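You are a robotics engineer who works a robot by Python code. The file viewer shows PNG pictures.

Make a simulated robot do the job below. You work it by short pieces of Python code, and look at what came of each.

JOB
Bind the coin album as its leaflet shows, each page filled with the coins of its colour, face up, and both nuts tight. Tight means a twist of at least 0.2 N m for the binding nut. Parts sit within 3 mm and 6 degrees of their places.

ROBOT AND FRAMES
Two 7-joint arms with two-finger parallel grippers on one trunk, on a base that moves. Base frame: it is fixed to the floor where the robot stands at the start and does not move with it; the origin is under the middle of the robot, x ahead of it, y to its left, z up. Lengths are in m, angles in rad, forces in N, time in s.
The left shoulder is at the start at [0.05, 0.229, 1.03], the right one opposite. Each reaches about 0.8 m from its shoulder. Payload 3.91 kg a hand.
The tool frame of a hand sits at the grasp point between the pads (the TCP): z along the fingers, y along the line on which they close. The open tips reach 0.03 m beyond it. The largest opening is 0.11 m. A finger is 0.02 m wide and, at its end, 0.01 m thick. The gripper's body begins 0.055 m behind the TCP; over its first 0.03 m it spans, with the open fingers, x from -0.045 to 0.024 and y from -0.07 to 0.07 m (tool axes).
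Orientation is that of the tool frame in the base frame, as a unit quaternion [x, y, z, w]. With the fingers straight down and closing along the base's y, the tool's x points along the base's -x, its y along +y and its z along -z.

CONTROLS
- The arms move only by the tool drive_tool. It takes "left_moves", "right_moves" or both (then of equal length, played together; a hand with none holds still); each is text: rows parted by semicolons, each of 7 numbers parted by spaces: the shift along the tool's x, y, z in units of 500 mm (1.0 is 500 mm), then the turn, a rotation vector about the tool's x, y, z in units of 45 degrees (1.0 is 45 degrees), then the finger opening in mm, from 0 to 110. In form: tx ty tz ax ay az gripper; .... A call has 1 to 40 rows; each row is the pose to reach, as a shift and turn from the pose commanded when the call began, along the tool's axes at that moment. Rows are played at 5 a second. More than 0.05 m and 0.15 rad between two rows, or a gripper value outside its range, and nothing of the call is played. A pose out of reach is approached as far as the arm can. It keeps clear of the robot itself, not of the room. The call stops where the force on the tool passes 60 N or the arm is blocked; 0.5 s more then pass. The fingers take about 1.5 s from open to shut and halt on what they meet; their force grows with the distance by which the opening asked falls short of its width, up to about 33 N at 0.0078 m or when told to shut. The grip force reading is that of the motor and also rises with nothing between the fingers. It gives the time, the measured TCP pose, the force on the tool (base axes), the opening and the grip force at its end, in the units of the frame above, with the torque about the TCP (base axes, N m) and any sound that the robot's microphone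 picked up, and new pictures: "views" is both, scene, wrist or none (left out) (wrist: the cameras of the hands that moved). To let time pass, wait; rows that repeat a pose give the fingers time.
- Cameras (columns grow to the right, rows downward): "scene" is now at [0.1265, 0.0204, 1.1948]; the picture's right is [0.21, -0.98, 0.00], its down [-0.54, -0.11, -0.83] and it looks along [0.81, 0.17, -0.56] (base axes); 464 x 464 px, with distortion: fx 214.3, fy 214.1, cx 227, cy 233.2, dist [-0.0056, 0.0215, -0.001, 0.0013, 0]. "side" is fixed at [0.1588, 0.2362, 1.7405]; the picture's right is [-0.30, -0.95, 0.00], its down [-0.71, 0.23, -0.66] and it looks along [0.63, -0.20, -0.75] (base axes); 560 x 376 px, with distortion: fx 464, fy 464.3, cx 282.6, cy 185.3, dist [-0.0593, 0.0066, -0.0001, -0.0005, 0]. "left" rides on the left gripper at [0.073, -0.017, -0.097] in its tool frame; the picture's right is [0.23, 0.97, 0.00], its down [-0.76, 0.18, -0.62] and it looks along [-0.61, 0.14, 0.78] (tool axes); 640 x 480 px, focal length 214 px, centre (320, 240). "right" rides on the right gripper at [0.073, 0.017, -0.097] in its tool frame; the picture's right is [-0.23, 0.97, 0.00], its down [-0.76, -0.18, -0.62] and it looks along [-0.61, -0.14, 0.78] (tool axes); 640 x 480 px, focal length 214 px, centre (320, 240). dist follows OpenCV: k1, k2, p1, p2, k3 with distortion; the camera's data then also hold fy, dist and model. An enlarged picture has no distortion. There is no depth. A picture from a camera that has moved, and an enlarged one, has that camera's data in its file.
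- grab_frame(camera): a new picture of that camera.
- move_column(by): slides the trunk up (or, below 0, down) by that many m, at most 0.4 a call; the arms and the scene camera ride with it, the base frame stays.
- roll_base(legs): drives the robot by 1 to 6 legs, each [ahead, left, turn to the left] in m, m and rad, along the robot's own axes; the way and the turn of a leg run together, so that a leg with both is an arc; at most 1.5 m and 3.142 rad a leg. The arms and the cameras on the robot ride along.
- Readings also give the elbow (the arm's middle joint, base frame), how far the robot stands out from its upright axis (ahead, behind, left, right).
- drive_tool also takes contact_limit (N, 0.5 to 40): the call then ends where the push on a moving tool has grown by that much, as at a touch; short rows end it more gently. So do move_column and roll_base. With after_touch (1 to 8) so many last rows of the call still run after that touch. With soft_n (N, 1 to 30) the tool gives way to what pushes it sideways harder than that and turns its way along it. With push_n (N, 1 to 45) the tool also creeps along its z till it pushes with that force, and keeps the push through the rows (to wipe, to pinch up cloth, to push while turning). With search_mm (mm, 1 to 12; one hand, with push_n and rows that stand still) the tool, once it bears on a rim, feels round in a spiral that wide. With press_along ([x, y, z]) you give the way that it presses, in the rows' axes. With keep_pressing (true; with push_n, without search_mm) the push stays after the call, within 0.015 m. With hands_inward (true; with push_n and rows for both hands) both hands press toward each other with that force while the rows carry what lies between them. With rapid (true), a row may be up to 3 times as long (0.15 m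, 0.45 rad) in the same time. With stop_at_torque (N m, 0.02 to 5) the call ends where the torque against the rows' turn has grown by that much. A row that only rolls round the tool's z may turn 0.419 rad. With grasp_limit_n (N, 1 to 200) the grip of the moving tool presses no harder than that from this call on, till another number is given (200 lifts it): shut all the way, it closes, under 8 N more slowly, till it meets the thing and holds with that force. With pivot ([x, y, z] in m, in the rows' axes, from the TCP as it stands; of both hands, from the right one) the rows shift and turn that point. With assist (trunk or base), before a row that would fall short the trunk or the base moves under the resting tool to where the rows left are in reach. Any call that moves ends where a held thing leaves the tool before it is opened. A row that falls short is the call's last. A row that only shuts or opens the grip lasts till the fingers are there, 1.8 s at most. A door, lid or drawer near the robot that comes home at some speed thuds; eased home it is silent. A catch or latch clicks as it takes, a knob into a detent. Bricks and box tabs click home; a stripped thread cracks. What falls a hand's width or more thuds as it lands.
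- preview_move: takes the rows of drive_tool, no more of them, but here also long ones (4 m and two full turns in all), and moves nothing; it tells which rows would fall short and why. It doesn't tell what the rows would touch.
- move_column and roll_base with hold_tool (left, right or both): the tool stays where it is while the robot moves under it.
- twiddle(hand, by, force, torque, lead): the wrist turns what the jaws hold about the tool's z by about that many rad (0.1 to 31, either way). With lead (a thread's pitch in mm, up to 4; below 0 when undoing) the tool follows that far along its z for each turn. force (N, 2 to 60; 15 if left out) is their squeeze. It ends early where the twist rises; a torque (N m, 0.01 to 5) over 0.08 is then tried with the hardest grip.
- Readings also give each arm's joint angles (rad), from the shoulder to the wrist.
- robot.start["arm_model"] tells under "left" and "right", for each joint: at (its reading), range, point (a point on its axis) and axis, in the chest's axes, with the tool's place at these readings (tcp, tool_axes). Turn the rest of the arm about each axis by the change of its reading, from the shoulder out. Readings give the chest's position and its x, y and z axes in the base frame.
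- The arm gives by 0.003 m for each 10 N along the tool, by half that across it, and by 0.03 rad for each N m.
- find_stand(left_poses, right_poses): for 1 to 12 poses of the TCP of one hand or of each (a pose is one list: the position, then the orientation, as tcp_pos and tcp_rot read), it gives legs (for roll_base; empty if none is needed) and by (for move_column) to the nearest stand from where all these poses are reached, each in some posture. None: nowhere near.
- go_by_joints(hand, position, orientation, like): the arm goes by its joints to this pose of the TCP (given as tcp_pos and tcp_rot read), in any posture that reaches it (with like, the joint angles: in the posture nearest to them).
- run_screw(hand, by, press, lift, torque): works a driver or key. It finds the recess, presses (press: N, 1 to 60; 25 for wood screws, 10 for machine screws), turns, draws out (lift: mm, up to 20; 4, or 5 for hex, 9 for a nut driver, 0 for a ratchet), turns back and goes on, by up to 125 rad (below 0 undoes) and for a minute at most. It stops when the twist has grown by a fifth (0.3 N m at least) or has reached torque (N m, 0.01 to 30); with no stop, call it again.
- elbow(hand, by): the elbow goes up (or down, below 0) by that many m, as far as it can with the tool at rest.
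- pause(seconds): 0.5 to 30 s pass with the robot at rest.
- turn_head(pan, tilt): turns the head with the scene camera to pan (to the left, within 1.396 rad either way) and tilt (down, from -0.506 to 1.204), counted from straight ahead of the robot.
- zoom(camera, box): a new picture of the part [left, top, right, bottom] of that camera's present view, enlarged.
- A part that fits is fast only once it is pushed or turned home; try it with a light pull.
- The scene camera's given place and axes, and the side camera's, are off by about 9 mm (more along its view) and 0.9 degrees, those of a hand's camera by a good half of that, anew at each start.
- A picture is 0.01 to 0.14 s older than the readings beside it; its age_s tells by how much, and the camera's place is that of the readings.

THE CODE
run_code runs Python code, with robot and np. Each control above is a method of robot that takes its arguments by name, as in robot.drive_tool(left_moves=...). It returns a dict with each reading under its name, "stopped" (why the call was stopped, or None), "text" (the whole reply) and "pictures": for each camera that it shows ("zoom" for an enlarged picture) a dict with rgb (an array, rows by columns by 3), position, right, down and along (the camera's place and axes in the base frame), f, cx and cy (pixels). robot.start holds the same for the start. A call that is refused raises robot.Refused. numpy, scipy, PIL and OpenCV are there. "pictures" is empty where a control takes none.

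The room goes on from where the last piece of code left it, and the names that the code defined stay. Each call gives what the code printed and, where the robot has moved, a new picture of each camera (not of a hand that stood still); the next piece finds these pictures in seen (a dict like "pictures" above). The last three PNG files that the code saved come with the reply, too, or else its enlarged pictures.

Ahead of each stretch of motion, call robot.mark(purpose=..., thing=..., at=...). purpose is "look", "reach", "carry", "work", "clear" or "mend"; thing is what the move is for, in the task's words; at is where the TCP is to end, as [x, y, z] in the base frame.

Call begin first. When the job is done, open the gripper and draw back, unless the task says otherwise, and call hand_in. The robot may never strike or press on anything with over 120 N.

Request:
begin()

```text
The code runs in /workdir/runs/start0.
t: 0.0
left_tcp_pos: [0.4359, 0.2584, 1.086]
left_tcp_rot: [-0.002, 1.0, 0.0, -0.001]
left_wrist_force: [-0.3, -0.5, -0.2]
left_wrist_torque: [-0.02, 0.0, 0.0]
left_gripper_width: 0.1104
left_grip_force: 0.1
left_joint angles: [2.094, 0.833, -1.506, 1.569, -1.19, 2.011, -2.307]
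left_elbow: [0.2419, 0.4436, 1.1412]
right_tcp_pos: [0.3926, -0.1421, 1.1808]
right_tcp_rot: [-0.001, 1.0, 0.0, 0.0]
right_wrist_force: [-0.2, 0.1, 0.7]
right_wrist_torque: [-0.03, 0.0, 0.02]
right_gripper_width: 0.11
right_grip_force: 0.1
right_joint angles: [2.384, 0.513, -1.613, 1.41, -0.887, 2.011, -2.103]
right_elbow: [0.2423, -0.3674, 1.2314]
trunk travel left (down, up): [-0.25, 0.253]
robot x, y, heading: [-0.0005, -0.0029, -0.002]
stands out: [0.485, 0.295, 0.509, 0.428]
chest position: [0.0001, -0.0005, 1.0311]
chest axes: [[1.0, 0.0, 0.0], [0.0, 1.0, 0.0], [0.0, 0.0, 1.0]]
head pan, tilt: [0.208, 0.59]
at 0 s; pictures: scene, right, left, side
```

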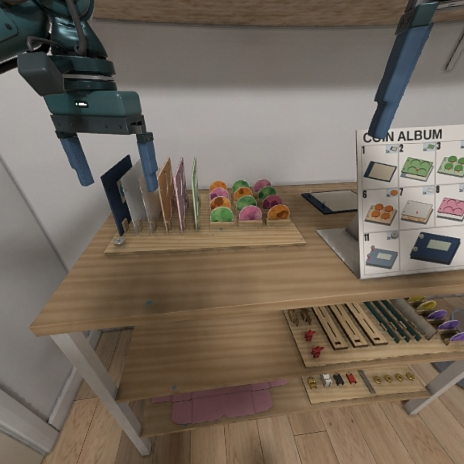

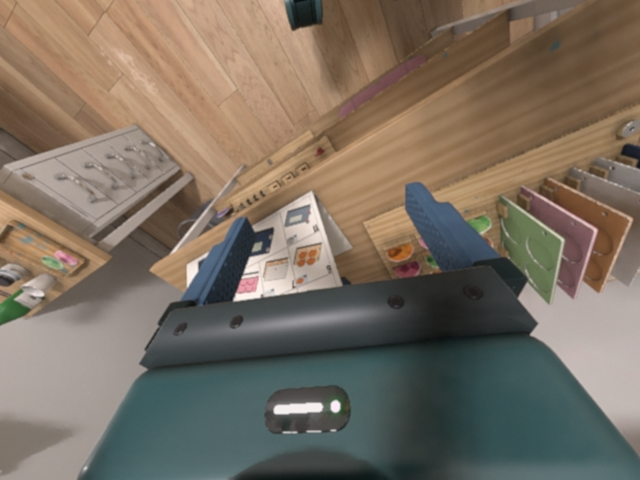

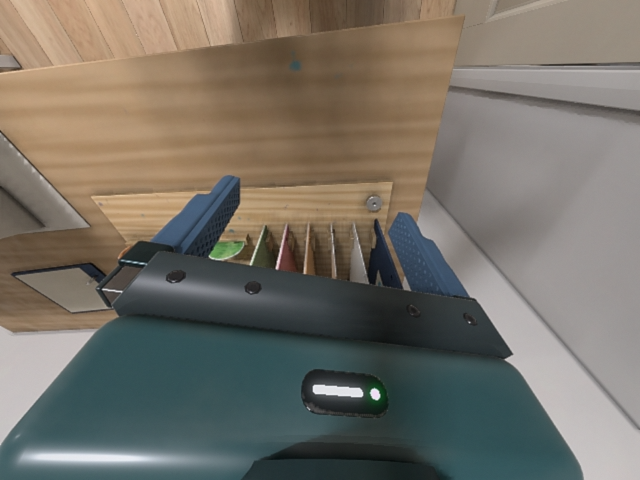

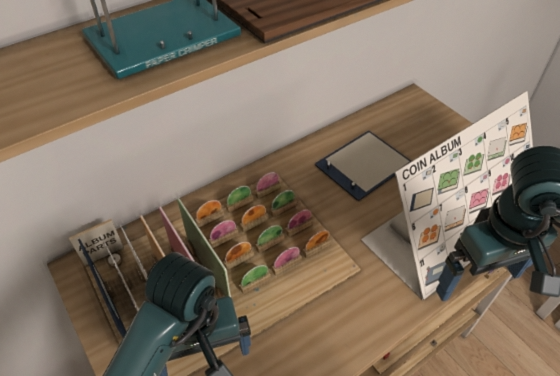

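```python
from PIL import Image
def save(p,name):
    Image.fromarray(np.asarray(p['rgb']).astype(np.uint8)).save(name)
print(robot.start.keys())
r=robot.zoom(camera='scene',box=[350,115,464,285]); save(r['pictures']['zoom'],'a.png'); print(r['text'])
r=robot.zoom(camera='side',box=[390,85,560,310]); save(r['pictures']['zoom'],'b.png')
r=robot.zoom(camera='side',box=[50,160,370,376]); save(r['pictures']['zoom'],'c.png')
print({k:v for k,v in r['pictures']['zoom'].items() if k!='rgb'}, r['pictures']['zoom']['rgb'].shape)
print(robot.start['arm_model'])
```

```text
dict_keys(['stopped', 'text', 't', 'left_tcp_pos', 'left_tcp_rot', 'left_wrist_force', 'left_wrist_torque', 'left_gripper_width', 'left_grip_force', 'left_joint angles', 'left_elbow', 'right_tcp_pos', 'right_tcp_rot', 'right_wrist_force', 'right_wrist_torque', 'right_gripper_width', 'right_grip_force', 'right_joint angles', 'right_elbow', 'trunk travel left (down, up)', 'robot x, y, heading', 'stands out', 'chest position', 'chest axes', 'head pan, tilt', 'pictures', 'arm_model'])
2.74 times; it has an f, cx and cy of its own
{'position': array([0.1588, 0.2362, 1.7405]), 'right': array([-0.3043, -0.9526,  0.    ]), 'down': array([-0.7137,  0.228 , -0.6623]), 'along': array([ 0.6309, -0.2015, -0.7492]), 'f': 788.3, 'cx': 407.2, 'cy': 43.4, 'age_s': 0.036} (375, 560, 3)
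{'left': {'at': [2.09474, 0.83322, -1.50692, 1.56975, -1.19084, 2.00992, -2.30663], 'range': [[-1.15192, 2.96706], [-0.40143, 2.56563], [-2.56563, 2.56563], [0.03491, 2.51327], [-2.86234, 2.86234], [-2.00713, 2.00713], [-3.00197, 3.00197]], 'point': [[0.05, 0.1646, 0.0], [0.05, 0.229, 0.0], [0.1042, 0.2978, 0.0313], [0.2427, 0.445, 0.1128], [0.3127, 0.3955, 0.1603], [0.4368, 0.2587, 0.247], [0.4368, 0.2587, 0.192]], 'axis': [[0.0, -1.0, 0.0], [-0.5002, 0.0, 0.8659], [-0.5823, -0.7401, -0.3364], [0.5402, -0.043, -0.8405], [-0.6081, 0.6704, -0.4251], [0.7406, 0.672, 0.0003], [-0.0002, -0.0002, 1.0]], 'slides': [False, False, False, False, False, False, False], 'tcp': [0.4368, 0.2587, 0.057], 'tool_axes': [[-1.0, -0.0011, -0.0002], [-0.0011, 1.0, 0.0002], [0.0002, 0.0002, -1.0]]}, 'right': {'at': [2.38412, 0.51382, -1.61303, 1.40935, -0.88698, 2.00992, -2.1033], 'range': [[-1.15192, 2.96706], [-0.40143, 2.56563], [-2.56563, 2.56563], [0.03491, 2.51327], [-2.86234, 2.86234], [-2.00713, 2.00713], [-3.00197, 3.00197]], 'point': [[0.05, -0.1646, 0.0], [0.05, -0.229, 0.0], [0.1056, -0.2747, 0.0588], [0.2429, -0.364, 0.2027], [0.2976, -0.3016, 0.255], [0.3913, -0.1426, 0.3417], [0.3913, -0.1426, 0.2867]], 'axis': [[0.0, -1.0, 0.0], [0.7266, 0.0, -0.6871], [0.5983, -0.4916, 0.6327], [-0.7116, 0.0368, 0.7016], [0.4596, 0.7797, 0.4252], [-0.8615, 0.5078, 0.0], [0.0, 0.0001, -1.0]], 'slides': [False, False, False, False, False, False, False], 'tcp': [0.3914, -0.1426, 0.1517], 'tool_axes': [[-1.0, 0.0, 0.0], [0.0, 1.0, 0.0001], [0.0, 0.0001, -1.0]]}}
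at 0 s; pictures: a.png, b.png, c.png
```

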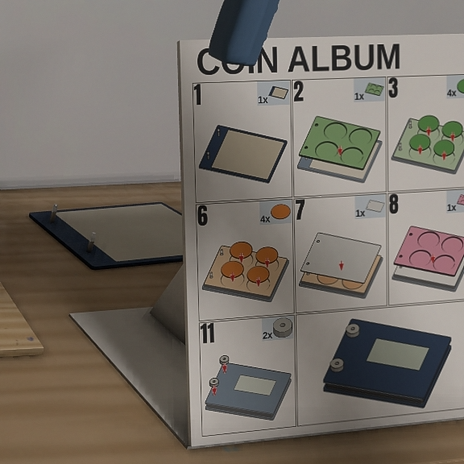

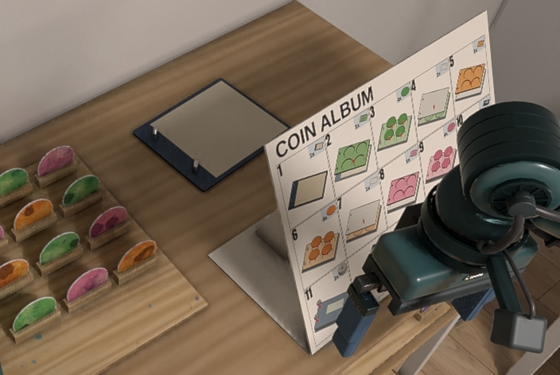

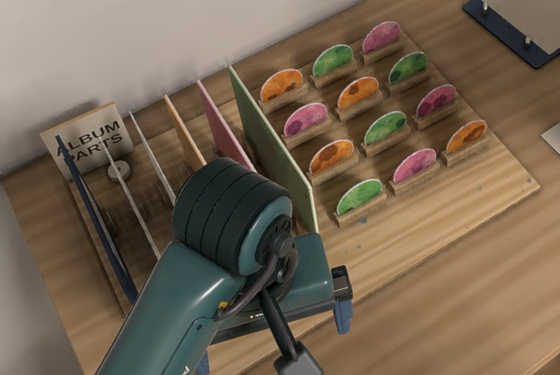

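```python
S0={k:v for k,v in robot.start['pictures'].items()}
Z={}
Z['s0a']=robot.zoom(camera='scene',box=[95,145,215,265])['pictures']['zoom']; save(Z['s0a'],'a.png')
Z['s0b']=robot.zoom(camera='scene',box=[200,160,305,265])['pictures']['zoom']; save(Z['s0b'],'b.png')
Z['s0c']=robot.zoom(camera='scene',box=[290,165,370,245])['pictures']['zoom']; save(Z['s0c'],'c.png')
for k in S0: print(k,{a:b for a,b in S0[k].items() if a!='rgb'})
```

```text
scene {'position': array([0.1265, 0.0204, 1.1948]), 'right': array([ 0.2059, -0.9786,  0.    ]), 'down': array([-0.5449, -0.1146, -0.8306]), 'along': array([ 0.8128,  0.171 , -0.5568]), 'f': 214.3, 'cx': 227.0, 'cy': 233.2, 'fy': 214.1, 'dist': array([-0.0056,  0.0215, -0.001 ,  0.0013,  0.    ]), 'model': 'radial', 'age_s': 0.034}
right {'position': array([ 0.3164, -0.1255,  1.2788]), 'right': array([ 2.271e-01,  9.738e-01, -7.000e-04]), 'down': array([ 0.7616, -0.1771,  0.6234]), 'along': array([ 0.607 , -0.1422, -0.7818]), 'f': 213.6, 'cx': 320.0, 'cy': 240.0, 'age_s': 0.039}
left {'position': array([0.3648, 0.2411, 1.1827]), 'right': array([-2.283e-01,  9.736e-01,  8.000e-04]), 'down': array([0.7617, 0.1781, 0.623 ]), 'along': array([ 0.6064,  0.1429, -0.7822]), 'f': 213.6, 'cx': 320.0, 'cy': 240.0, 'age_s': 0.03}
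side {'position': array([0.1588, 0.2362, 1.7405]), 'right': array([-0.3043, -0.9526,  0.    ]), 'down': array([-0.7137,  0.228 , -0.6623]), 'along': array([ 0.6309, -0.2015, -0.7492]), 'f': 464.0, 'cx': 282.6, 'cy': 185.3, 'fy': 464.3, 'dist': array([-0.0593,  0.0066, -0.0001, -0.0005,  0.    ]), 'model': 'radial', 'age_s': 0.036}
at 0 s; pictures: a.png, b.png, c.png
```

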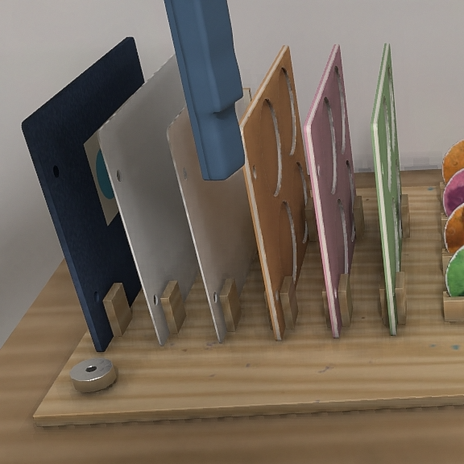

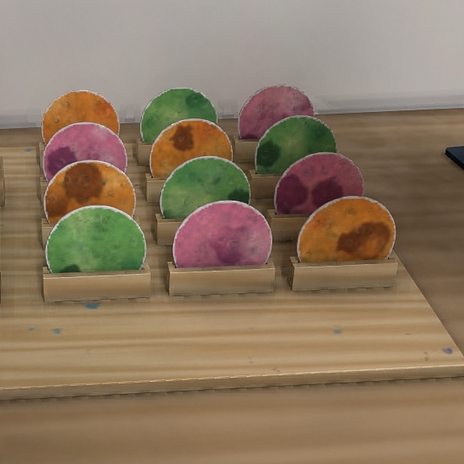

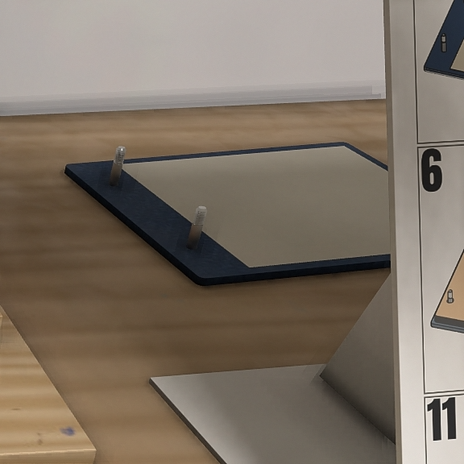

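```python
robot.mark(purpose='look',thing='leaflet',at=[0.3926,-0.1421,1.1808])
r=robot.turn_head(pan=-0.4,tilt=0.6)
print(r['text'])
S1=r['pictures']['scene']
```

```text
t: 1.4
left_tcp_pos: [0.4359, 0.2584, 1.0861]
left_tcp_rot: [-0.002, 1.0, 0.0, -0.001]
left_wrist_force: [-0.1, -0.3, -0.3]
left_wrist_torque: [0.01, -0.01, -0.01]
left_gripper_width: 0.1104
left_grip_force: 0.1
left_joint angles: [2.094, 0.833, -1.506, 1.569, -1.19, 2.011, -2.307]
left_elbow: [0.2419, 0.4436, 1.1412]
right_tcp_pos: [0.3926, -0.142, 1.1808]
right_tcp_rot: [-0.001, 1.0, 0.0, 0.0]
right_wrist_force: [0.3, -0.5, 0.0]
right_wrist_torque: [-0.02, 0.01, 0.02]
right_gripper_width: 0.11
right_grip_force: 0.1
right_joint angles: [2.384, 0.513, -1.613, 1.408, -0.887, 2.011, -2.103]
right_elbow: [0.2423, -0.3674, 1.2314]
trunk travel left (down, up): [-0.25, 0.253]
robot x, y, heading: [-0.0005, -0.0029, -0.002]
stands out: [0.485, 0.295, 0.509, 0.428]
chest position: [0.0001, -0.0005, 1.0311]
chest axes: [[1.0, 0.0, 0.0], [0.0, 1.0, 0.0], [0.0, 0.0, 1.0]]
head pan, tilt: [-0.398, 0.6]
at 1 s; pictures: scene, side
```

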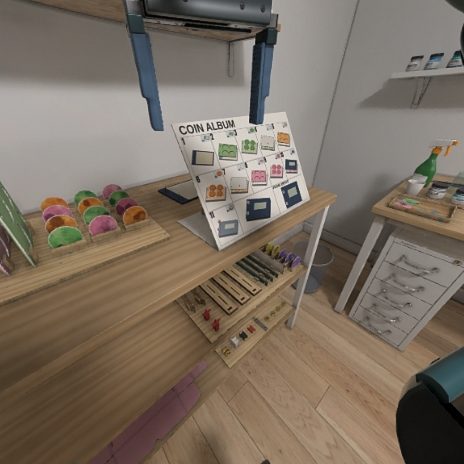

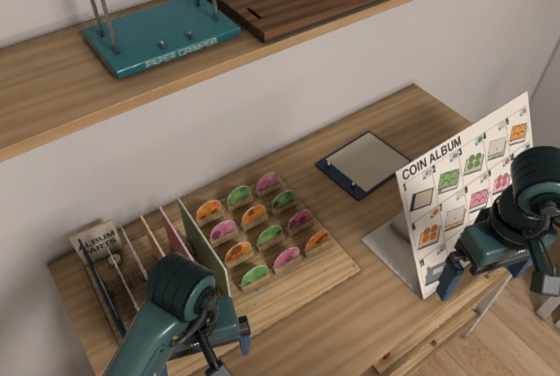

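```python
r=robot.zoom(camera='scene',box=[170,108,315,253]); save(r['pictures']['zoom'],'a.png')
r=robot.zoom(camera='scene',box=[180,125,255,200]); save(r['pictures']['zoom'],'b.png')
r=robot.zoom(camera='scene',box=[235,120,310,195]); save(r['pictures']['zoom'],'c.png')
```

```text
at 1 s; pictures: a.png, b.png, c.png
```

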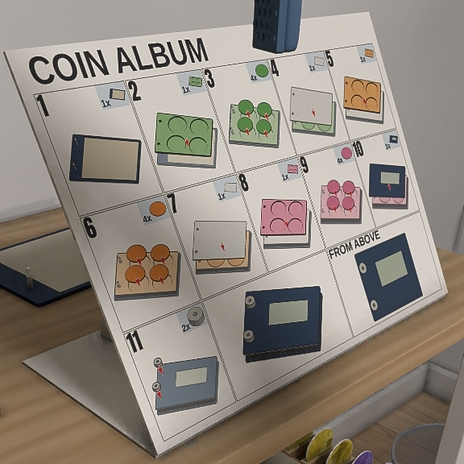

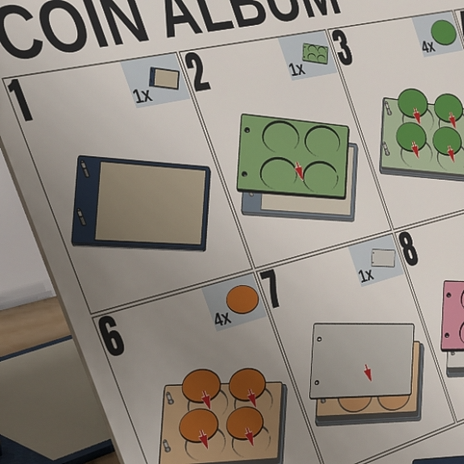

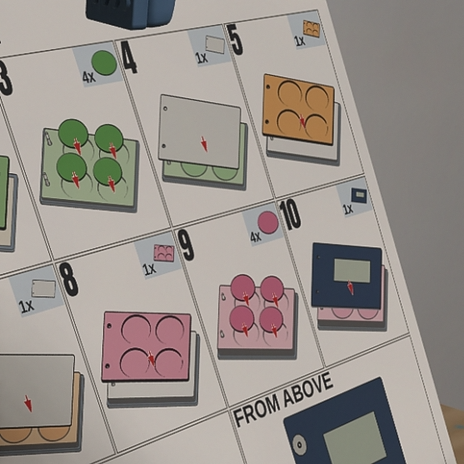

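```python
r=robot.zoom(camera='scene',box=[205,165,305,255]); save(r['pictures']['zoom'],'a.png')
r=robot.zoom(camera='side',box=[305,120,425,205]); save(r['pictures']['zoom'],'b.png'); Z['side_cover']=r['pictures']['zoom']
r=robot.zoom(camera='side',box=[60,190,200,300]); save(r['pictures']['zoom'],'c.png'); Z['side_pages']=r['pictures']['zoom']
```

```text
at 1 s; pictures: a.png, b.png, c.png
```

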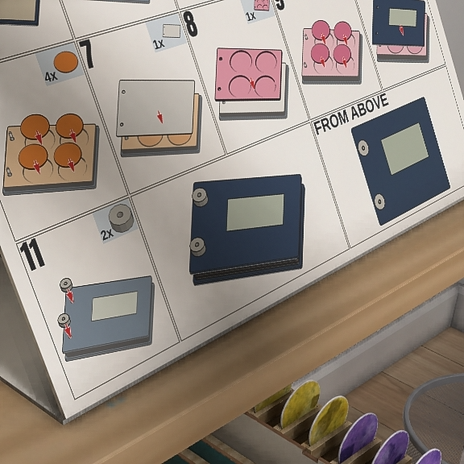

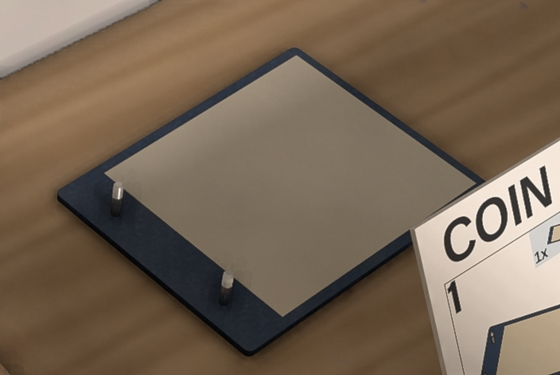

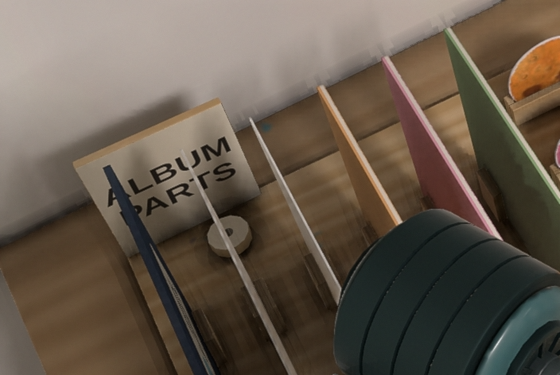

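```python
import cv2
from scipy.spatial.transform import Rotation as Rot
from scipy.optimize import least_squares
np.set_printoptions(precision=4,suppress=True,linewidth=160)
def camR(p): 
    M=np.array([p['right'],p['down'],p['along']]).T
    u,s,vt=np.linalg.svd(M); return u@vt
def Kmat(p): return np.array([[p['f'],0,p['cx']],[0,p.get('fy',p['f']),p['cy']],[0,0,1.]])
def ray(p,uv):
    d=p.get('dist',None)
    if d is not None:
        x=cv2.undistortPoints(np.array([[uv]],float),Kmat(p),np.array(d))[0,0]
    else: x=np.array([(uv[0]-p['cx'])/p['f'],(uv[1]-p['cy'])/p.get('fy',p['f'])])
    v=camR(p)@np.array([x[0],x[1],1]); return np.array(p['position'],float),v/np.linalg.norm(v)
def proj(p,X):
    X=np.atleast_2d(X); c=(X-p['position'])@camR(p)
    d=p.get('dist',None)
    if d is not None:
        return cv2.projectPoints(c,np.zeros(3),np.zeros(3),Kmat(p),np.array(d))[0][:,0]
    return np.c_[p['f']*c[:,0]/c[:,2]+p['cx'],p.get('fy',p['f'])*c[:,1]/c[:,2]+p['cy']]
def tri(*obs):
    A=np.zeros((3,3));b=np.zeros(3);rs=[]
    for p,uv in obs:
        o,v=ray(p,uv);M=np.eye(3)-np.outer(v,v);A+=M;b+=M@o;rs.append((o,M))
    X=np.linalg.solve(A,b)
    return X,[round(float(np.linalg.norm(M@(X-o)))*1000,1) for o,M in rs]
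def onz(p,uv,z):
    o,v=ray(p,uv);return o+v*(z-o[2])/v[2]
def onplane(p,uv,P0,n):
    o,v=ray(p,uv);return o+v*((np.array(P0)-o)@n)/(v@n)
sc=Z['s0c'];sd=Z['side_cover']
for n,a,b in [('farleft',(65,167),(57,192)),('nearleft',(200,279),(247,351)),('farright',(346,142),(296,47)),('postfar top',(121,147),(118,184)),('postnear top',(202,207),(227,272)),('postfar base',(115,184),(117,213)),('postnear base',(193,246),(225,301))]:
    print(n,*tri((sc,a),(sd,b)))
sa=Z['s0a'];sp=Z['side_pages']
for n,a,b in [('green far top',(388,43),(448,29)),('pink',(337,45),(385,57)),('orange',(286,45),(321,87)),('cover',(132,37),(107,166))]:
    print(n,*tri((sa,a),(sp,b)))
L0=S0['left'];R0=S0['right']
print('nut',*tri((sa,(92,369)),(L0,(374,203))))
print('table corner',*tri((S0['scene'],(30,328)),(L0,(464,16))))
print('tray corner',*tri((S0['scene'],(105,251)),(L0,(392,182))))
print('tray corner R',*tri((S0['scene'],(305,241)),(L0,(91,196)),(S0['side'],(360,268))))
print('spot',*tri((S0['scene'],(150,302)),(L0,(295,65))))
print('leaflet TL',*tri((S0['scene'],(356,130)),(S1,(171,124)),(S0['side'],(395,172))))
print('leaflet TR',*tri((S1,(286,112)),(S0['side'],(528,92))))
print('leaflet BL',*tri((S0['scene'],(360,278)),(S1,(219,251)),(S0['side'],(423,299))))
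```

```text
farleft [ 0.9494 -0.1033  0.8576] [2.5, 2.5]
nearleft [ 0.8006 -0.1643  0.8574] [0.3, 0.3]
farright [ 1.0207 -0.2939  0.8624] [1.6, 1.6]
postfar top [ 0.9195 -0.1295  0.886 ] [1.7, 1.7]
postnear top [ 0.8371 -0.1645  0.8852] [0.4, 0.4]
postfar base [ 0.9199 -0.1311  0.8605] [1.7, 1.7]
postnear base [ 0.8362 -0.1655  0.8607] [0.7, 0.7]
green far top [0.7911 0.2583 1.0213] [4.5, 4.5]
pink [0.7809 0.2978 1.0205] [5.3, 5.3]
orange [0.7682 0.3363 1.0218] [5.6, 5.6]
cover [0.7407 0.4541 1.0291] [6.6, 6.6]
nut [0.4988 0.3666 0.8841] [7.8, 7.8]
table corner [0.277  0.3918 0.847 ] [9.1, 9.1]
tray corner [0.4647 0.384  0.8734] [7.3, 7.3]
tray corner R [ 0.6107 -0.0858  0.8664] [0.9, 4.0, 3.4]
spot [0.3626 0.2161 0.8562] [6.4, 6.4]
leaflet TL [ 0.6429 -0.1311  1.1269] [3.3, 4.6, 2.0]
leaflet TR [ 0.7725 -0.5212  1.1266] [4.1, 4.1]
leaflet BL [ 0.5056 -0.1838  0.8608] [5.3, 5.0, 1.5]
at 1 s; pictures: none, as the robot has not moved
```

```python
r=robot.zoom(camera='scene',box=[0,0,280,280]); Z['s1a']=r['pictures']['zoom']; save(Z['s1a'],'a.png')
r=robot.zoom(camera='left',box=[180,150,440,300]); Z['l0a']=r['pictures']['zoom']; save(Z['l0a'],'b.png')
r=robot.zoom(camera='right',box=[470,100,640,320]); Z['r0a']=r['pictures']['zoom']; save(Z['r0a'],'c.png')
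zt=0.853
for n,p,uvs in [('S0 front edge',S0['scene'],[(30,328),(200,311),(400,290)]),('S0 left edge',S0['scene'],[(30,328),(70,272),(108,215)]),('S0 back',S0['scene'],[(290,185),(350,182)]),
   ('side back',S0['side'],[(47,263),(250,165),(413,84)]),('side left',S0['side'],[(47,263),(90,370)]),('side right',S0['side'],[(413,84),(470,122)]),('side front',S0['side'],[(330,365),(420,305)]),
   ('L0 front',L0,[(0,72),(230,45),(464,16)]),('S1 front',S1,[(0,372),(200,268),(336,195)])]:
    print(n,[onz(p,uv,zt)[:2] for uv in uvs])
print('left wall floor', [onz(L0,uv,0)[:2] for uv in [(430,185),(530,290),(630,390)]],[onz(L0,uv,0)[:2] for uv in [(460,68),(630,62)]])
print([onz(S0['scene'],uv,0)[:2] for uv in [(45,450),(75,400),(100,340)]])
```

```text
S0 front edge [array([0.2702, 0.3953]), array([0.3606, 0.121 ]), array([ 0.4937, -0.2623])]
S0 left edge [array([0.2702, 0.3953]), array([0.3985, 0.4391]), array([0.6497, 0.5299])]
S0 back [array([ 1.0461, -0.0632]), array([ 1.1356, -0.3234])]
side back [array([0.8451, 0.5749]), array([1.001 , 0.0581]), array([ 1.1904, -0.5306])]
side left [array([0.8451, 0.5749]), array([0.5687, 0.4925])]
side right [array([ 1.1904, -0.5306]), array([ 0.9749, -0.603 ])]
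side front [array([0.441 , 0.0507]), array([ 0.4998, -0.175 ])]
L0 front [array([ 0.4553, -0.1358]), array([0.3666, 0.1362]), array([0.2852, 0.3818])]
S1 front [array([0.3817, 0.2022]), array([ 0.4735, -0.12  ]), array([ 0.6551, -0.7111])]
left wall floor [array([0.7322, 0.9922]), array([1.4073, 2.3657]), array([3.1533, 6.0282])] [array([0.2205, 0.8287]), array([0.0376, 1.5214])]
[array([0.227, 0.772]), array([0.3767, 0.7881]), array([0.6424, 0.8738])]
at 1 s; pictures: a.png, b.png, c.png
```

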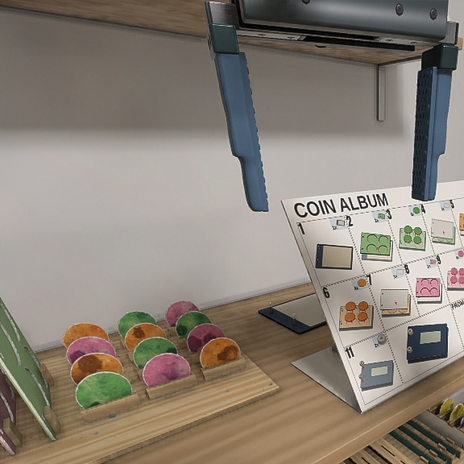

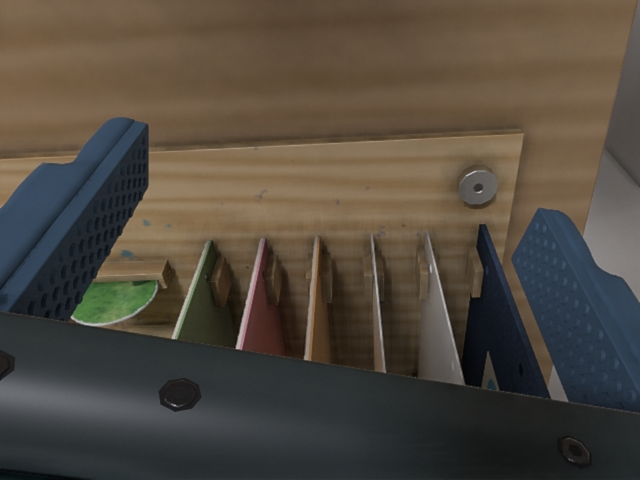

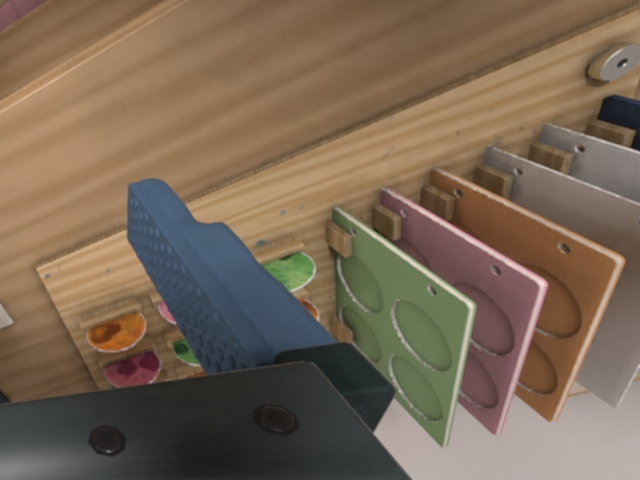

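```python
def zm(cam,box,name=None,fn=None):
    p=robot.zoom(camera=cam,box=[int(b) for b in box])['pictures']['zoom']; p['cam']=cam
    if name: Z[name]=p
    if fn: save(p,fn)
    return p
for k in S0: S0[k]['cam']=k
S1['cam']='scene'
for k,c in [('s0a','scene'),('s0b','scene'),('s0c','scene'),('side_cover','side'),('side_pages','side'),('s1a','scene'),('l0a','left'),('r0a','right')]: Z[k]['cam']=c
zm('side',[185,160,375,300],'d_coins','a.png')
zm('scene',[0,160,180,310],'s1b','b.png')
zm('side',[150,190,290,376],'d_green','c.png')
for k in ['d_coins','s1b','d_green']: print(Z[k]['rgb'].shape)
```

```text
(375, 560, 3)
(464, 464, 3)
(375, 560, 3)
at 1 s; pictures: a.png, b.png, c.png
```

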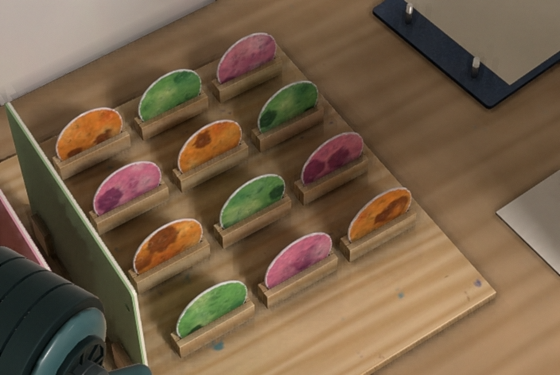

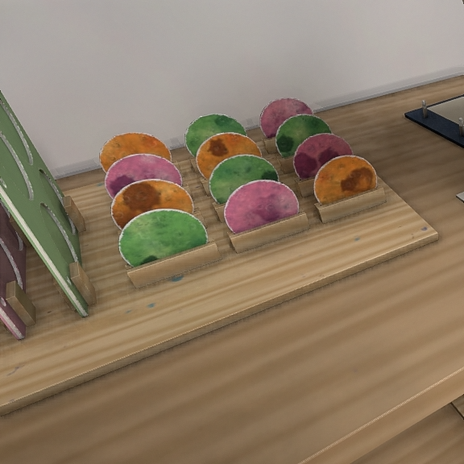

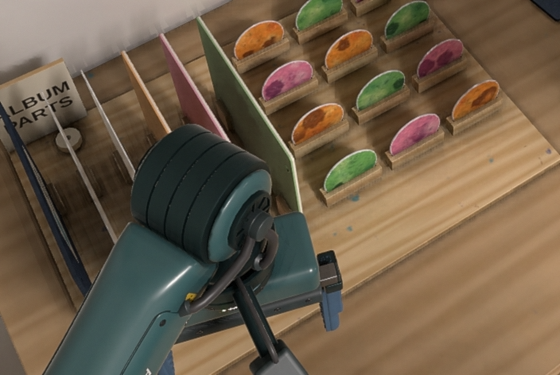

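```python
zm('side',[390,215,540,325],'d_fing','a.png')
zm('scene',[135,75,295,160],'s1f','b.png')
zm('right',[170,160,440,310],'r0b','c.png')
for k in ['d_fing','s1f','r0b']: print(Z[k]['rgb'].shape)
```

```text
(375, 560, 3)
(464, 464, 3)
(480, 640, 3)
at 1 s; pictures: a.png, b.png, c.png
```

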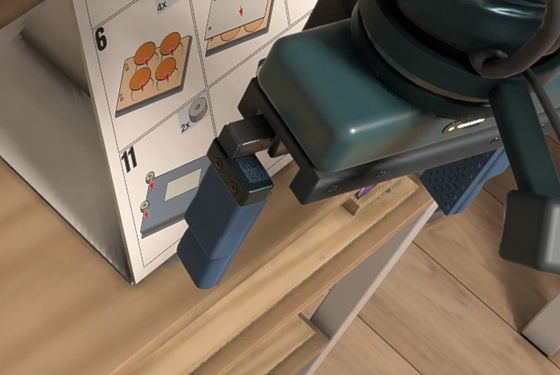

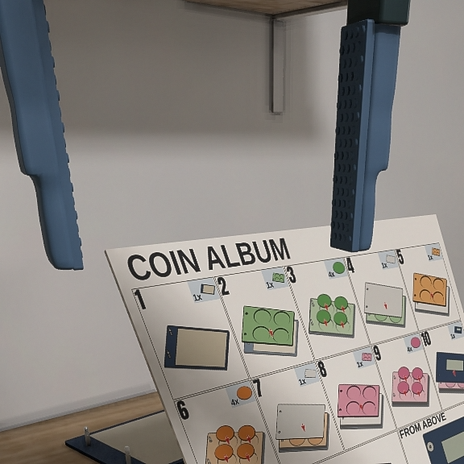

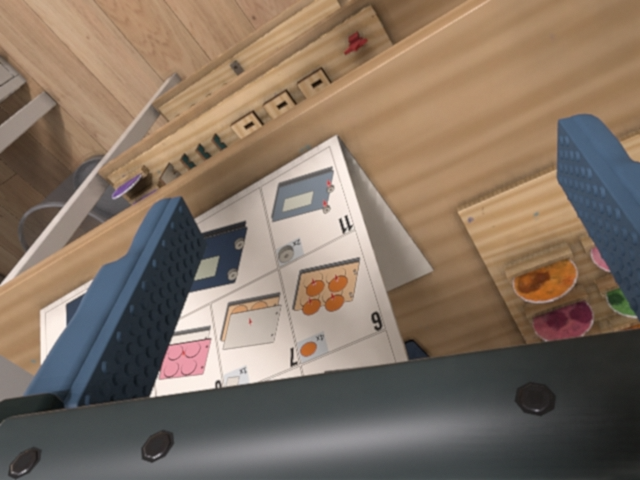

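```python
CAMS=['scene','side','left','right']
CAL={c:np.zeros(6) for c in CAMS}
def corr(p,cal=None):
    d=(cal or CAL)[p['cam']]; R=camR(p); R2=R@Rot.from_rotvec(d[3:]).as_matrix()
    q=dict(p); q['position']=np.array(p['position'])+R@d[:3]; q['right'],q['down'],q['along']=R2.T; return q
def T_of(r,h): return np.array(r[h+'_tcp_pos']),Rot.from_quat(r[h+'_tcp_rot']).as_matrix()
Z['S0']=S0['scene'];Z['L0']=S0['left'];Z['R0']=S0['right'];Z['D0']=S0['side'];Z['S1']=S1
OBS={
'trayFR':[('d_coins',496,293),('s1b',438,234),('r0b',457,209),('r0a',36,266),('L0',91,196)],
'trayFL':[('s0a',33,416),('l0a',524,133)],
'nut1':[('s0a',92,369),('l0a',478,187),('r0a',623,63)],
'spot1':[('s0b',93,305),('s1b',175,277),('d_coins',218,346),('r0a',262,243),('l0a',128,254)],
'spot2':[('s0b',448,351),('s0c',67,431),('d_coins',477,283),('r0b',471,220),('r0a',48,275),('s1b',423,230)],
'spot3':[('s0b',337,331),('d_coins',401,295),('r0b',536,214)],
'plateBL':[('s0c',150,378),('d_coins',497,213),('r0b',432,271)],
'leafBL':[('d_fing',133,283),('r0b',337,135),('s1a',361,413)],
'postF':[('s0c',121,147),('side_cover',118,184),('s1f',86,429),('s1b',424,101)],
'postN':[('s0c',202,207),('side_cover',227,272),('s1f',127,447)],
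'bcFL':[('s0c',65,167),('side_cover',57,192),('s1b',405,114)],
'gFarTop':[('s0a',388,43),('side_pages',448,29),('r0a',446,446)],
'pFarTop':[('s0a',337,45),('side_pages',385,57),('r0a',498,434)],
'oFarTop':[('s0a',286,45),('side_pages',321,87),('r0a',553,421)],
'gHoleU':[('r0a',433,290),('d_coins',127,306)],
'oHoleU':[('r0a',565,248),('s0a',256,172)],
'i2HoleL':[('s0a',157,299),('r0a',580,149),('l0a',431,268)],
'i1HoleL':[('s0a',217,298),('r0a',518,171)],
'cHoleU':[('s0a',56,172),('l0a',521,369)],
'gNearBot':[('s0a',393,334),('r0a',335,208),('l0a',210,241),('s1b',84,316)],
'pNearBot':[('s0a',336,336),('r0a',383,188),('l0a',263,238),('s1b',21,338)],
'oNearBot':[('s0a',279,339),('r0a',435,168),('l0a',316,236)],
'tabFL':[('S0',30,328),('L0',464,16)],
'tabspot':[('S0',150,302),('L0',295,65),('R0',554,45)],
'leafTL':[('s1f',105,248),('D0',395,172),('S0',356,130)],
'leafTR':[('s1f',436,214),('D0',528,92)],
}
pR,RR=T_of(robot.start,'right');pL,RL=T_of(robot.start,'left')
# finger corners: (pic,u,v,pos,R,sx,sy,halfopen)
FING=[('s1f',331,247,pR,RR,-1,-1,.055),('s1f',352,250,pR,RR,1,-1,.055),('s1f',83,268,pR,RR,1,1,.055),
('r0a',129,186,pR,RR,1,1,.055),('r0a',128,232,pR,RR,-1,1,.055),('r0b',559,120,pR,RR,1,1,.055),('r0b',557,178,pR,RR,-1,1,.055),('r0b',182,198,pR,RR,1,-1,.055),('r0b',203,235,pR,RR,-1,-1,.055),
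('l0a',148,124,pL,RL,1,-1,.0552),('l0a',149,188,pL,RL,-1,-1,.0552),('l0a',539,209,pL,RL,1,1,.0552),('l0a',512,259,pL,RL,-1,1,.0552),('s0a',206,180,pL,RL,1,-1,.0552)]
def BA(OBS,FING,extra=None,verbose=True):
    names=list(OBS)
    X0=np.array([tri(*[(corr(Z[k]),(u,v)) for k,u,v in OBS[n]])[0] for n in names])
    x0=np.r_[np.concatenate([CAL[c] for c in CAMS]),0.01,0.03,X0.ravel()]
    sig={'scene':[.005,.005,.008,.01,.01,.01],'side':[.005,.005,.008,.01,.01,.01],'left':[.003,.003,.004,.006,.006,.006],'right':[.003,.003,.004,.006,.006,.006]}
    def f(x,det=False):
        cal={c:x[6*i:6*i+6] for i,c in enumerate(CAMS)}; xf,zf=x[24:26]; X=x[26:].reshape(-1,3)
        P={}
        def g(k):
            if k not in P: P[k]=corr(Z[k],cal)
            return P[k]
        res=[];lab=[]
        for n,Xi in zip(names,X):
            for k,u,v in OBS[n]:
                res+=list((proj(g(k),Xi)[0]-(u,v))/1.2);lab+=[(n,k)]*2
        for k,u,v,p,R,sx,sy,h in FING:
            res+=list((proj(g(k),p+R@[sx*xf,sy*h,zf])[0]-(u,v))/3);lab+=[('fing',k)]*2
        for c in CAMS: res+=list(cal[c]/sig[c]);lab+=[('prior',c)]*6
        res+=[(xf-.01)/.001,(zf-.03)/.0005];lab+=[('f','x'),('f','z')]
        if extra: e=extra(dict(zip(names,X)));res+=list(e);lab+=[('extra',i) for i in range(len(e))]
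        return (np.array(res),lab) if det else np.array(res)
    s=least_squares(f,x0,loss='soft_l1',x_scale=0.01,max_nfev=30)
    res,lab=f(s.x,True)
    cal={c:s.x[6*i:6*i+6].copy() for i,c in enumerate(CAMS)}
    if verbose:
        print('rms',res.std(),'finger',s.x[24:26]); print([(l,round(r,1)) for r,l in zip(res,lab) if abs(r)>1.8])
        for c in CAMS: print(c,cal[c])
    return cal,dict(zip(names,s.x[26:].reshape(-1,3)))
def ex(P):
    zs=[P[n][2] for n in ['trayFR','trayFL','spot1','spot2','spot3']]
    return [(z-np.mean(zs))/.0007 for z in zs]+[(P['postF'][2]-P['postN'][2])/.0005,(P['gFarTop'][2]-P['pFarTop'][2])/.0005,(P['gFarTop'][2]-P['oFarTop'][2])/.0005,(P['tabFL'][2]-P['tabspot'][2])/.001,(P['leafTL'][2]-P['leafTR'][2])/.002]
import time;t0=time.time()
cal,PT=BA(OBS,FING,ex); CAL.update(cal)
for n in PT: print(n,PT[n])
print(time.time()-t0)
```

```text
rms 0.5353549659506225 finger [0.0089 0.03  ]
[(('fing', 'r0b'), np.float64(2.6))]
scene [ 0.0066 -0.0021  0.0131  0.0033  0.0058  0.0036]
side [ 0.0026 -0.0001  0.008  -0.0018  0.0028 -0.0122]
left [ 0.0007 -0.0001 -0.0064 -0.0081 -0.0039 -0.0018]
right [-0.0018 -0.0003 -0.0009 -0.0048  0.0009 -0.0056]
trayFR [ 0.6086 -0.0928  0.8679]
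trayFL [0.4713 0.3833 0.8683]
nut1 [0.5085 0.3646 0.8809]
spot1 [0.6291 0.1339 0.8685]
spot2 [ 0.6223 -0.0817  0.8682]
spot3 [ 0.6301 -0.0184  0.8683]
plateBL [ 0.685  -0.1269  0.8626]
leafBL [ 0.5071 -0.1896  0.8633]
postF [ 0.9152 -0.134   0.8885]
postN [ 0.8335 -0.1682  0.8886]
bcFL [ 0.9429 -0.1078  0.8619]
gFarTop [0.7874 0.2482 1.0206]
pFarTop [0.7767 0.2866 1.0205]
oFarTop [0.7654 0.3246 1.0205]
gHoleU [0.6144 0.1988 0.9853]
oHoleU [0.589  0.2707 0.9896]
i2HoleL [0.5663 0.3489 0.9006]
i1HoleL [0.5768 0.3099 0.9003]
cHoleU [0.5552 0.3857 0.9936]
gNearBot [0.6011 0.1942 0.8702]
pNearBot [0.589  0.2316 0.871 ]
oNearBot [0.5774 0.2691 0.8716]
tabFL [0.284  0.3809 0.8573]
tabspot [0.3659 0.2101 0.8575]
leafTL [ 0.6474 -0.1403  1.1238]
leafTR [ 0.7803 -0.5319  1.1236]
22.34982991218567
at 1 s; pictures: none, as the robot has not moved
```

```python
zt=0.8575
C=lambda k: corr(Z[k])
pts=np.array([onz(C('L0'),uv,zt)[:2] for uv in [(0,72),(230,45),(464,16)]]+[onz(C('S0'),uv,zt)[:2] for uv in [(30,328),(200,311),(400,290)]]+[onz(C('S1'),uv,zt)[:2] for uv in [(336,195)]])
u,s,vt=np.linalg.svd(pts-pts.mean(0)); d=vt[0]*np.sign(vt[0][1]); TH=np.arctan2(-d[0],d[1]); print('table angle',np.degrees(TH))
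RT=Rot.from_euler('z',TH).as_matrix(); OT=np.array([*PT['tabFL'][:2],0.])
toT=lambda p:(np.array(p)-OT)@RT
toW=lambda p:np.array(p)@RT.T+OT
print('edge',toT(np.c_[pts,np.zeros(len(pts))]))
for n in PT: print(n,toT(PT[n]))
print('robot',toT([0,0,0]))
print('back edge',[toT(onz(C('D0'),uv,zt)) for uv in [(47,263),(250,165),(413,84)]])
print('back cover',[toT(onz(C('side_cover'),uv,zt+.004)) for uv in [(57,192),(296,47),(247,351)]])
# shelf: front top edge in side picture, and underside edge in the scene picture
for z in [1.33,1.36,1.39,1.42,1.45]:
    print(z,'side front-bottom',[toT(onz(C('D0'),uv,z))[:2] for uv in [(0,162),(200,84),(400,5)]],'scene back-bottom',[toT(onz(C('S0'),uv,z))[:2] for uv in [(200,24),(300,23)]], [toT(onz(C('s1f'),uv,z))[:2] for uv in [(274,15)]])
print('left wall',[toT(onz(C('S0'),uv,0))[:2] for uv in [(45,450),(75,400),(100,340)]],[toT(onz(C('L0'),uv,0))[:2] for uv in [(430,185),(460,68)]])
print('right table leg',toT(onz(C('S1'),(335,310),0)),toT(onz(C('S1'),(292,328),0)), 'left leg',toT(onz(C('S0'),(145,453),0)))
```

```text
table angle 18.459096278935824
edge [[-0.0032 -0.5474  0.    ]
 [-0.0008 -0.259   0.    ]
 [ 0.0002 -0.0003  0.    ]
 [-0.0012 -0.0003  0.    ]
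 [-0.0042 -0.2811  0.    ]
 [-0.0018 -0.6762  0.    ]
 [-0.0003 -1.1508  0.    ]]
trayFR [ 0.1579 -0.5521  0.8679]
trayFL [ 0.1784 -0.057   0.8683]
nut1 [ 0.2078 -0.0866  0.8809]
spot1 [ 0.2491 -0.3436  0.8685]
spot2 [ 0.1744 -0.5459  0.8682]
spot3 [ 0.2018 -0.4884  0.8683]
plateBL [ 0.2195 -0.6086  0.8626]
leafBL [ 0.031  -0.6117  0.8633]
postF [ 0.4356 -0.6883  0.8885]
postN [ 0.3473 -0.6948  0.8886]
bcFL [ 0.4703 -0.6722  0.8619]
gFarTop [ 0.4354 -0.2853  1.0206]
pFarTop [ 0.4375 -0.2454  1.0205]
oFarTop [ 0.4388 -0.2059  1.0205]
gHoleU [ 0.2557 -0.2774  0.9853]
oHoleU [ 0.2544 -0.2011  0.9896]
i2HoleL [ 0.2576 -0.1197  0.9006]
i1HoleL [ 0.2552 -0.1601  0.9003]
cHoleU [ 0.2587 -0.0813  0.9936]
gNearBot [ 0.2417 -0.2775  0.8702]
pNearBot [ 0.2421 -0.2382  0.871 ]
oNearBot [ 0.2429 -0.1989  0.8716]
tabFL [0.     0.     0.8573]
tabspot [ 0.0236 -0.1879  0.8575]
leafTL [ 0.1796 -0.6095  1.1238]
leafTR [ 0.1818 -1.0229  1.1236]
robot [-0.39   -0.2714  0.    ]
back edge [array([ 0.5748, -0.0017,  0.8575]), array([ 0.5666, -0.5331,  0.8575]), array([ 0.5681, -1.1478,  0.8575])]
back cover [array([ 0.4706, -0.6729,  0.8615]), array([ 0.4836, -0.8782,  0.8615]), array([ 0.3127, -0.6829,  0.8615])]
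1.33 side front-bottom [array([ 0.3569, -0.0523]), array([ 0.3515, -0.3308]), array([ 0.355 , -0.7421])] scene back-bottom [array([ 0.5307, -0.3235]), array([ 0.4985, -0.5831])] [array([ 0.5343, -1.0981])]
1.36 side front-bottom [array([ 0.3185, -0.0561]), array([ 0.3135, -0.3139]), array([ 0.3167, -0.6947])] scene back-bottom [array([ 0.6976, -0.3286]), array([ 0.6585, -0.6435])] [array([ 0.7071, -1.2545])]
1.39 side front-bottom [array([ 0.28  , -0.0598]), array([ 0.2754, -0.297 ]), array([ 0.2784, -0.6473])] scene back-bottom [array([ 0.8645, -0.3336]), array([ 0.8186, -0.7038])] [array([ 0.88  , -1.4108])]
1.42 side front-bottom [array([ 0.2415, -0.0636]), array([ 0.2373, -0.2801]), array([ 0.2401, -0.5999])] scene back-bottom [array([ 1.0314, -0.3386]), array([ 0.9786, -0.7642])] [array([ 1.0528, -1.5671])]
1.45 side front-bottom [array([ 0.2031, -0.0673]), array([ 0.1993, -0.2632]), array([ 0.2017, -0.5525])] scene back-bottom [array([ 1.1983, -0.3436]), array([ 1.1387, -0.8245])] [array([ 1.2257, -1.7235])]
left wall [array([0.0881, 0.3753]), array([0.2345, 0.3426]), array([0.5133, 0.3384])] [array([0.6278, 0.436 ]), array([0.0874, 0.4413])]
right table leg [-0.0993 -1.4534  0.    ] [ 0.0112 -1.1396  0.    ] left leg [ 0.0186 -0.0094  0.    ]
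at 1 s; pictures: none, as the robot has not moved
```

```python
from PIL import ImageDraw
from scipy.ndimage import map_coordinates, gaussian_filter
THT=np.radians(16.2); RY=Rot.from_euler('z',THT).as_matrix(); OY=np.array([*PT['trayFL'][:2],0.])
toY=lambda p:(np.array(p)-OY)@RY
fromY=lambda p:np.array(p)@RY.T+OY
def overlay(p,curves,fn,scale=2,col=(255,0,0)):
    im=Image.fromarray(np.asarray(p['rgb']).astype(np.uint8)); im=im.resize((im.width*scale,im.height*scale),Image.LANCZOS); d=ImageDraw.Draw(im)
    for c in curves:
        uv=(proj(p,c)+0.5)*scale-0.5
        if len(uv)==1: u,v=uv[0]; d.line([u-4,v,u+4,v],fill=col); d.line([u,v-4,u,v+4],fill=col)
        else: d.line([tuple(x) for x in uv],fill=col,width=1)
    im.save(fn)
# rim points picked in both views
rim={ (0,0):{'s0b':[(46,250),(96,206),(146,247),(62,217),(131,217)],'d_coins':[(176,328),(195,299),(230,280),(247,292)]},
      (0,1):{'s0b':[(173,246),(222,201),(272,243)],'d_coins':[(264,280),(283,251),(315,232),(332,243)]},
      (0,2):{'s0b':[(297,243),(350,196),(396,233)],'d_coins':[(347,235),(366,205),(397,186),(412,197)]},
      (1,0):{'s0b':[(45,203),(90,160),(136,200)],'d_coins':[(132,265),(153,235),(186,218),(203,231)]},
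      (2,0):{'s0b':[(42,162),(86,122),(127,160)],'d_coins':[(92,205),(111,178),(144,161),(162,174)]},
      (3,0):{'s0b':[(41,127),(80,90),(120,124)],'d_coins':[(55,150),(75,122),(106,107),(123,120)]},
      (3,2):{'s0b':[(237,120),(278,85)],'d_coins':[(217,75),(234,48),(262,32),(277,44)]}}
def f(x):
    X0,Y0,z0,r,dx,dy=x;res=[]
    for (i,j),o in rim.items():
        c=fromY([X0+i*dx,Y0-j*dy,z0])
        for k,pts in o.items():
            for uv in pts: res.append((np.linalg.norm(onplane(C(k),uv,c,RY[:,0])-c)-r)*1000)
    return res
s=least_squares(f,[0.09,-0.29,0.9,0.03,0.06,0.08]);print(s.x,np.round(s.fun,1))
CG=s.x
def circ(c,r,a,b,n=60): 
    t=np.linspace(0,2*np.pi,n);return c+r*(np.outer(np.cos(t),a)+np.outer(np.sin(t),b))
cs=[circ(fromY([CG[0]+i*CG[4],CG[1]-j*CG[5],CG[2]]),CG[3],RY[:,1],RY[:,2]) for i in range(4) for j in range(3)]
overlay(C('s0b'),cs,'a.png');overlay(C('d_coins'),cs,'b.png')
for n in PT: print(n,toY(PT[n]))
# green page from the right hand camera
n=RY[:,1]; P0=fromY([0,toY(PT['gFarTop'])[1]-.002,0])
for nm,uv in [('holeU',(433,290)),('nearTop',(470,307)),('farTop',(444,445)),('nearBot',(332,209)),('pocket UL',(400,299)),('pocket UL',(446,369)),('pocketUL',(391,312)),('pocket UL',(452,350))]:
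    print(nm,toY(onplane(C('r0a'),uv,P0,n)))
for nm,uv in [('holder top front L',(43,275)),('holder top front R',(151,272)),('holder bottom L',(47,303)),('holder bottom R',(150,298))]:
    print(nm,toY(onz(C('s0b'),uv,0.8683)),toY(onplane(C('s0b'),uv,fromY([CG[0]-0.006,0,0]),RY[:,0])))
```

```text
[ 0.0956 -0.2879  0.8991  0.032   0.0668  0.0797] [-0.7 -0.6 -0.8  0.3 -0.4 -0.2 -0.3  0.8 -0.3 -0.5 -0.3 -0.5  0.4 -0.8  0.8  0.3 -0.  -0.1 -0.2  0.6 -0.4  1.4  0.8 -1.2  0.1 -0.6  0.8 -1.2  1.1 -0.2 -0.1
  0.2 -0.9  1.1 -1.7  1.   0.  -0.2  0.2 -0.4  1.2 -1.6  2.  -0.3  1.3 -0.2  0.9 -1.7  1.7 -0.6]
trayFR [-0.0009 -0.4956  0.8679]
trayFL [0.     0.     0.8683]
nut1 [ 0.0305 -0.0284  0.8809]
spot1 [ 0.0819 -0.2836  0.8685]
spot2 [ 0.0153 -0.4887  0.8682]
spot3 [ 0.0404 -0.4301  0.8683]
plateBL [ 0.0629 -0.5496  0.8626]
leafBL [-0.1254 -0.5601  0.8633]
postF [ 0.2819 -0.6207  0.8885]
postN [ 0.194  -0.6307  0.8886]
bcFL [ 0.3159 -0.6033  0.8619]
gFarTop [ 0.2659 -0.218   1.0206]
pFarTop [ 0.2664 -0.1781  1.0205]
oFarTop [ 0.2661 -0.1385  1.0205]
gHoleU [ 0.0859 -0.2172  0.9853]
oHoleU [ 0.0817 -0.141   0.9896]
i2HoleL [ 0.0817 -0.0596  0.9006]
i1HoleL [ 0.0808 -0.1     0.9003]
cHoleU [ 0.0812 -0.0212  0.9936]
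gNearBot [ 0.0719 -0.2179  0.8702]
pNearBot [ 0.0708 -0.1786  0.871 ]
oNearBot [ 0.07   -0.1393  0.8716]
tabFL [-0.1805  0.0499  0.8573]
tabspot [-0.1494 -0.1369  0.8575]
leafTL [ 0.023  -0.552   1.1238]
leafTR [ 0.0415 -0.9651  1.1236]
holeU [ 0.0821 -0.22    0.9889]
nearTop [ 0.0727 -0.22    1.0201]
farTop [ 0.2603 -0.22    1.0213]
nearBot [ 0.0737 -0.22    0.8685]
pocket UL [ 0.1199 -0.22    0.958 ]
pocket UL [ 0.157  -0.22    1.0104]
pocketUL [ 0.1453 -0.22    0.9489]
pocket UL [ 0.1296 -0.22    1.0126]
holder top front L [ 0.1215 -0.2537  0.8683] [ 0.0896 -0.254   0.8872]
holder top front R [ 0.1195 -0.3255  0.8683] [ 0.0896 -0.3218  0.8861]
holder bottom L [ 0.0866 -0.2557  0.8683] [ 0.0896 -0.2556  0.8664]
holder bottom R [ 0.0872 -0.3213  0.8683] [ 0.0896 -0.3216  0.8668]
at 1 s; pictures: a.png, b.png
```

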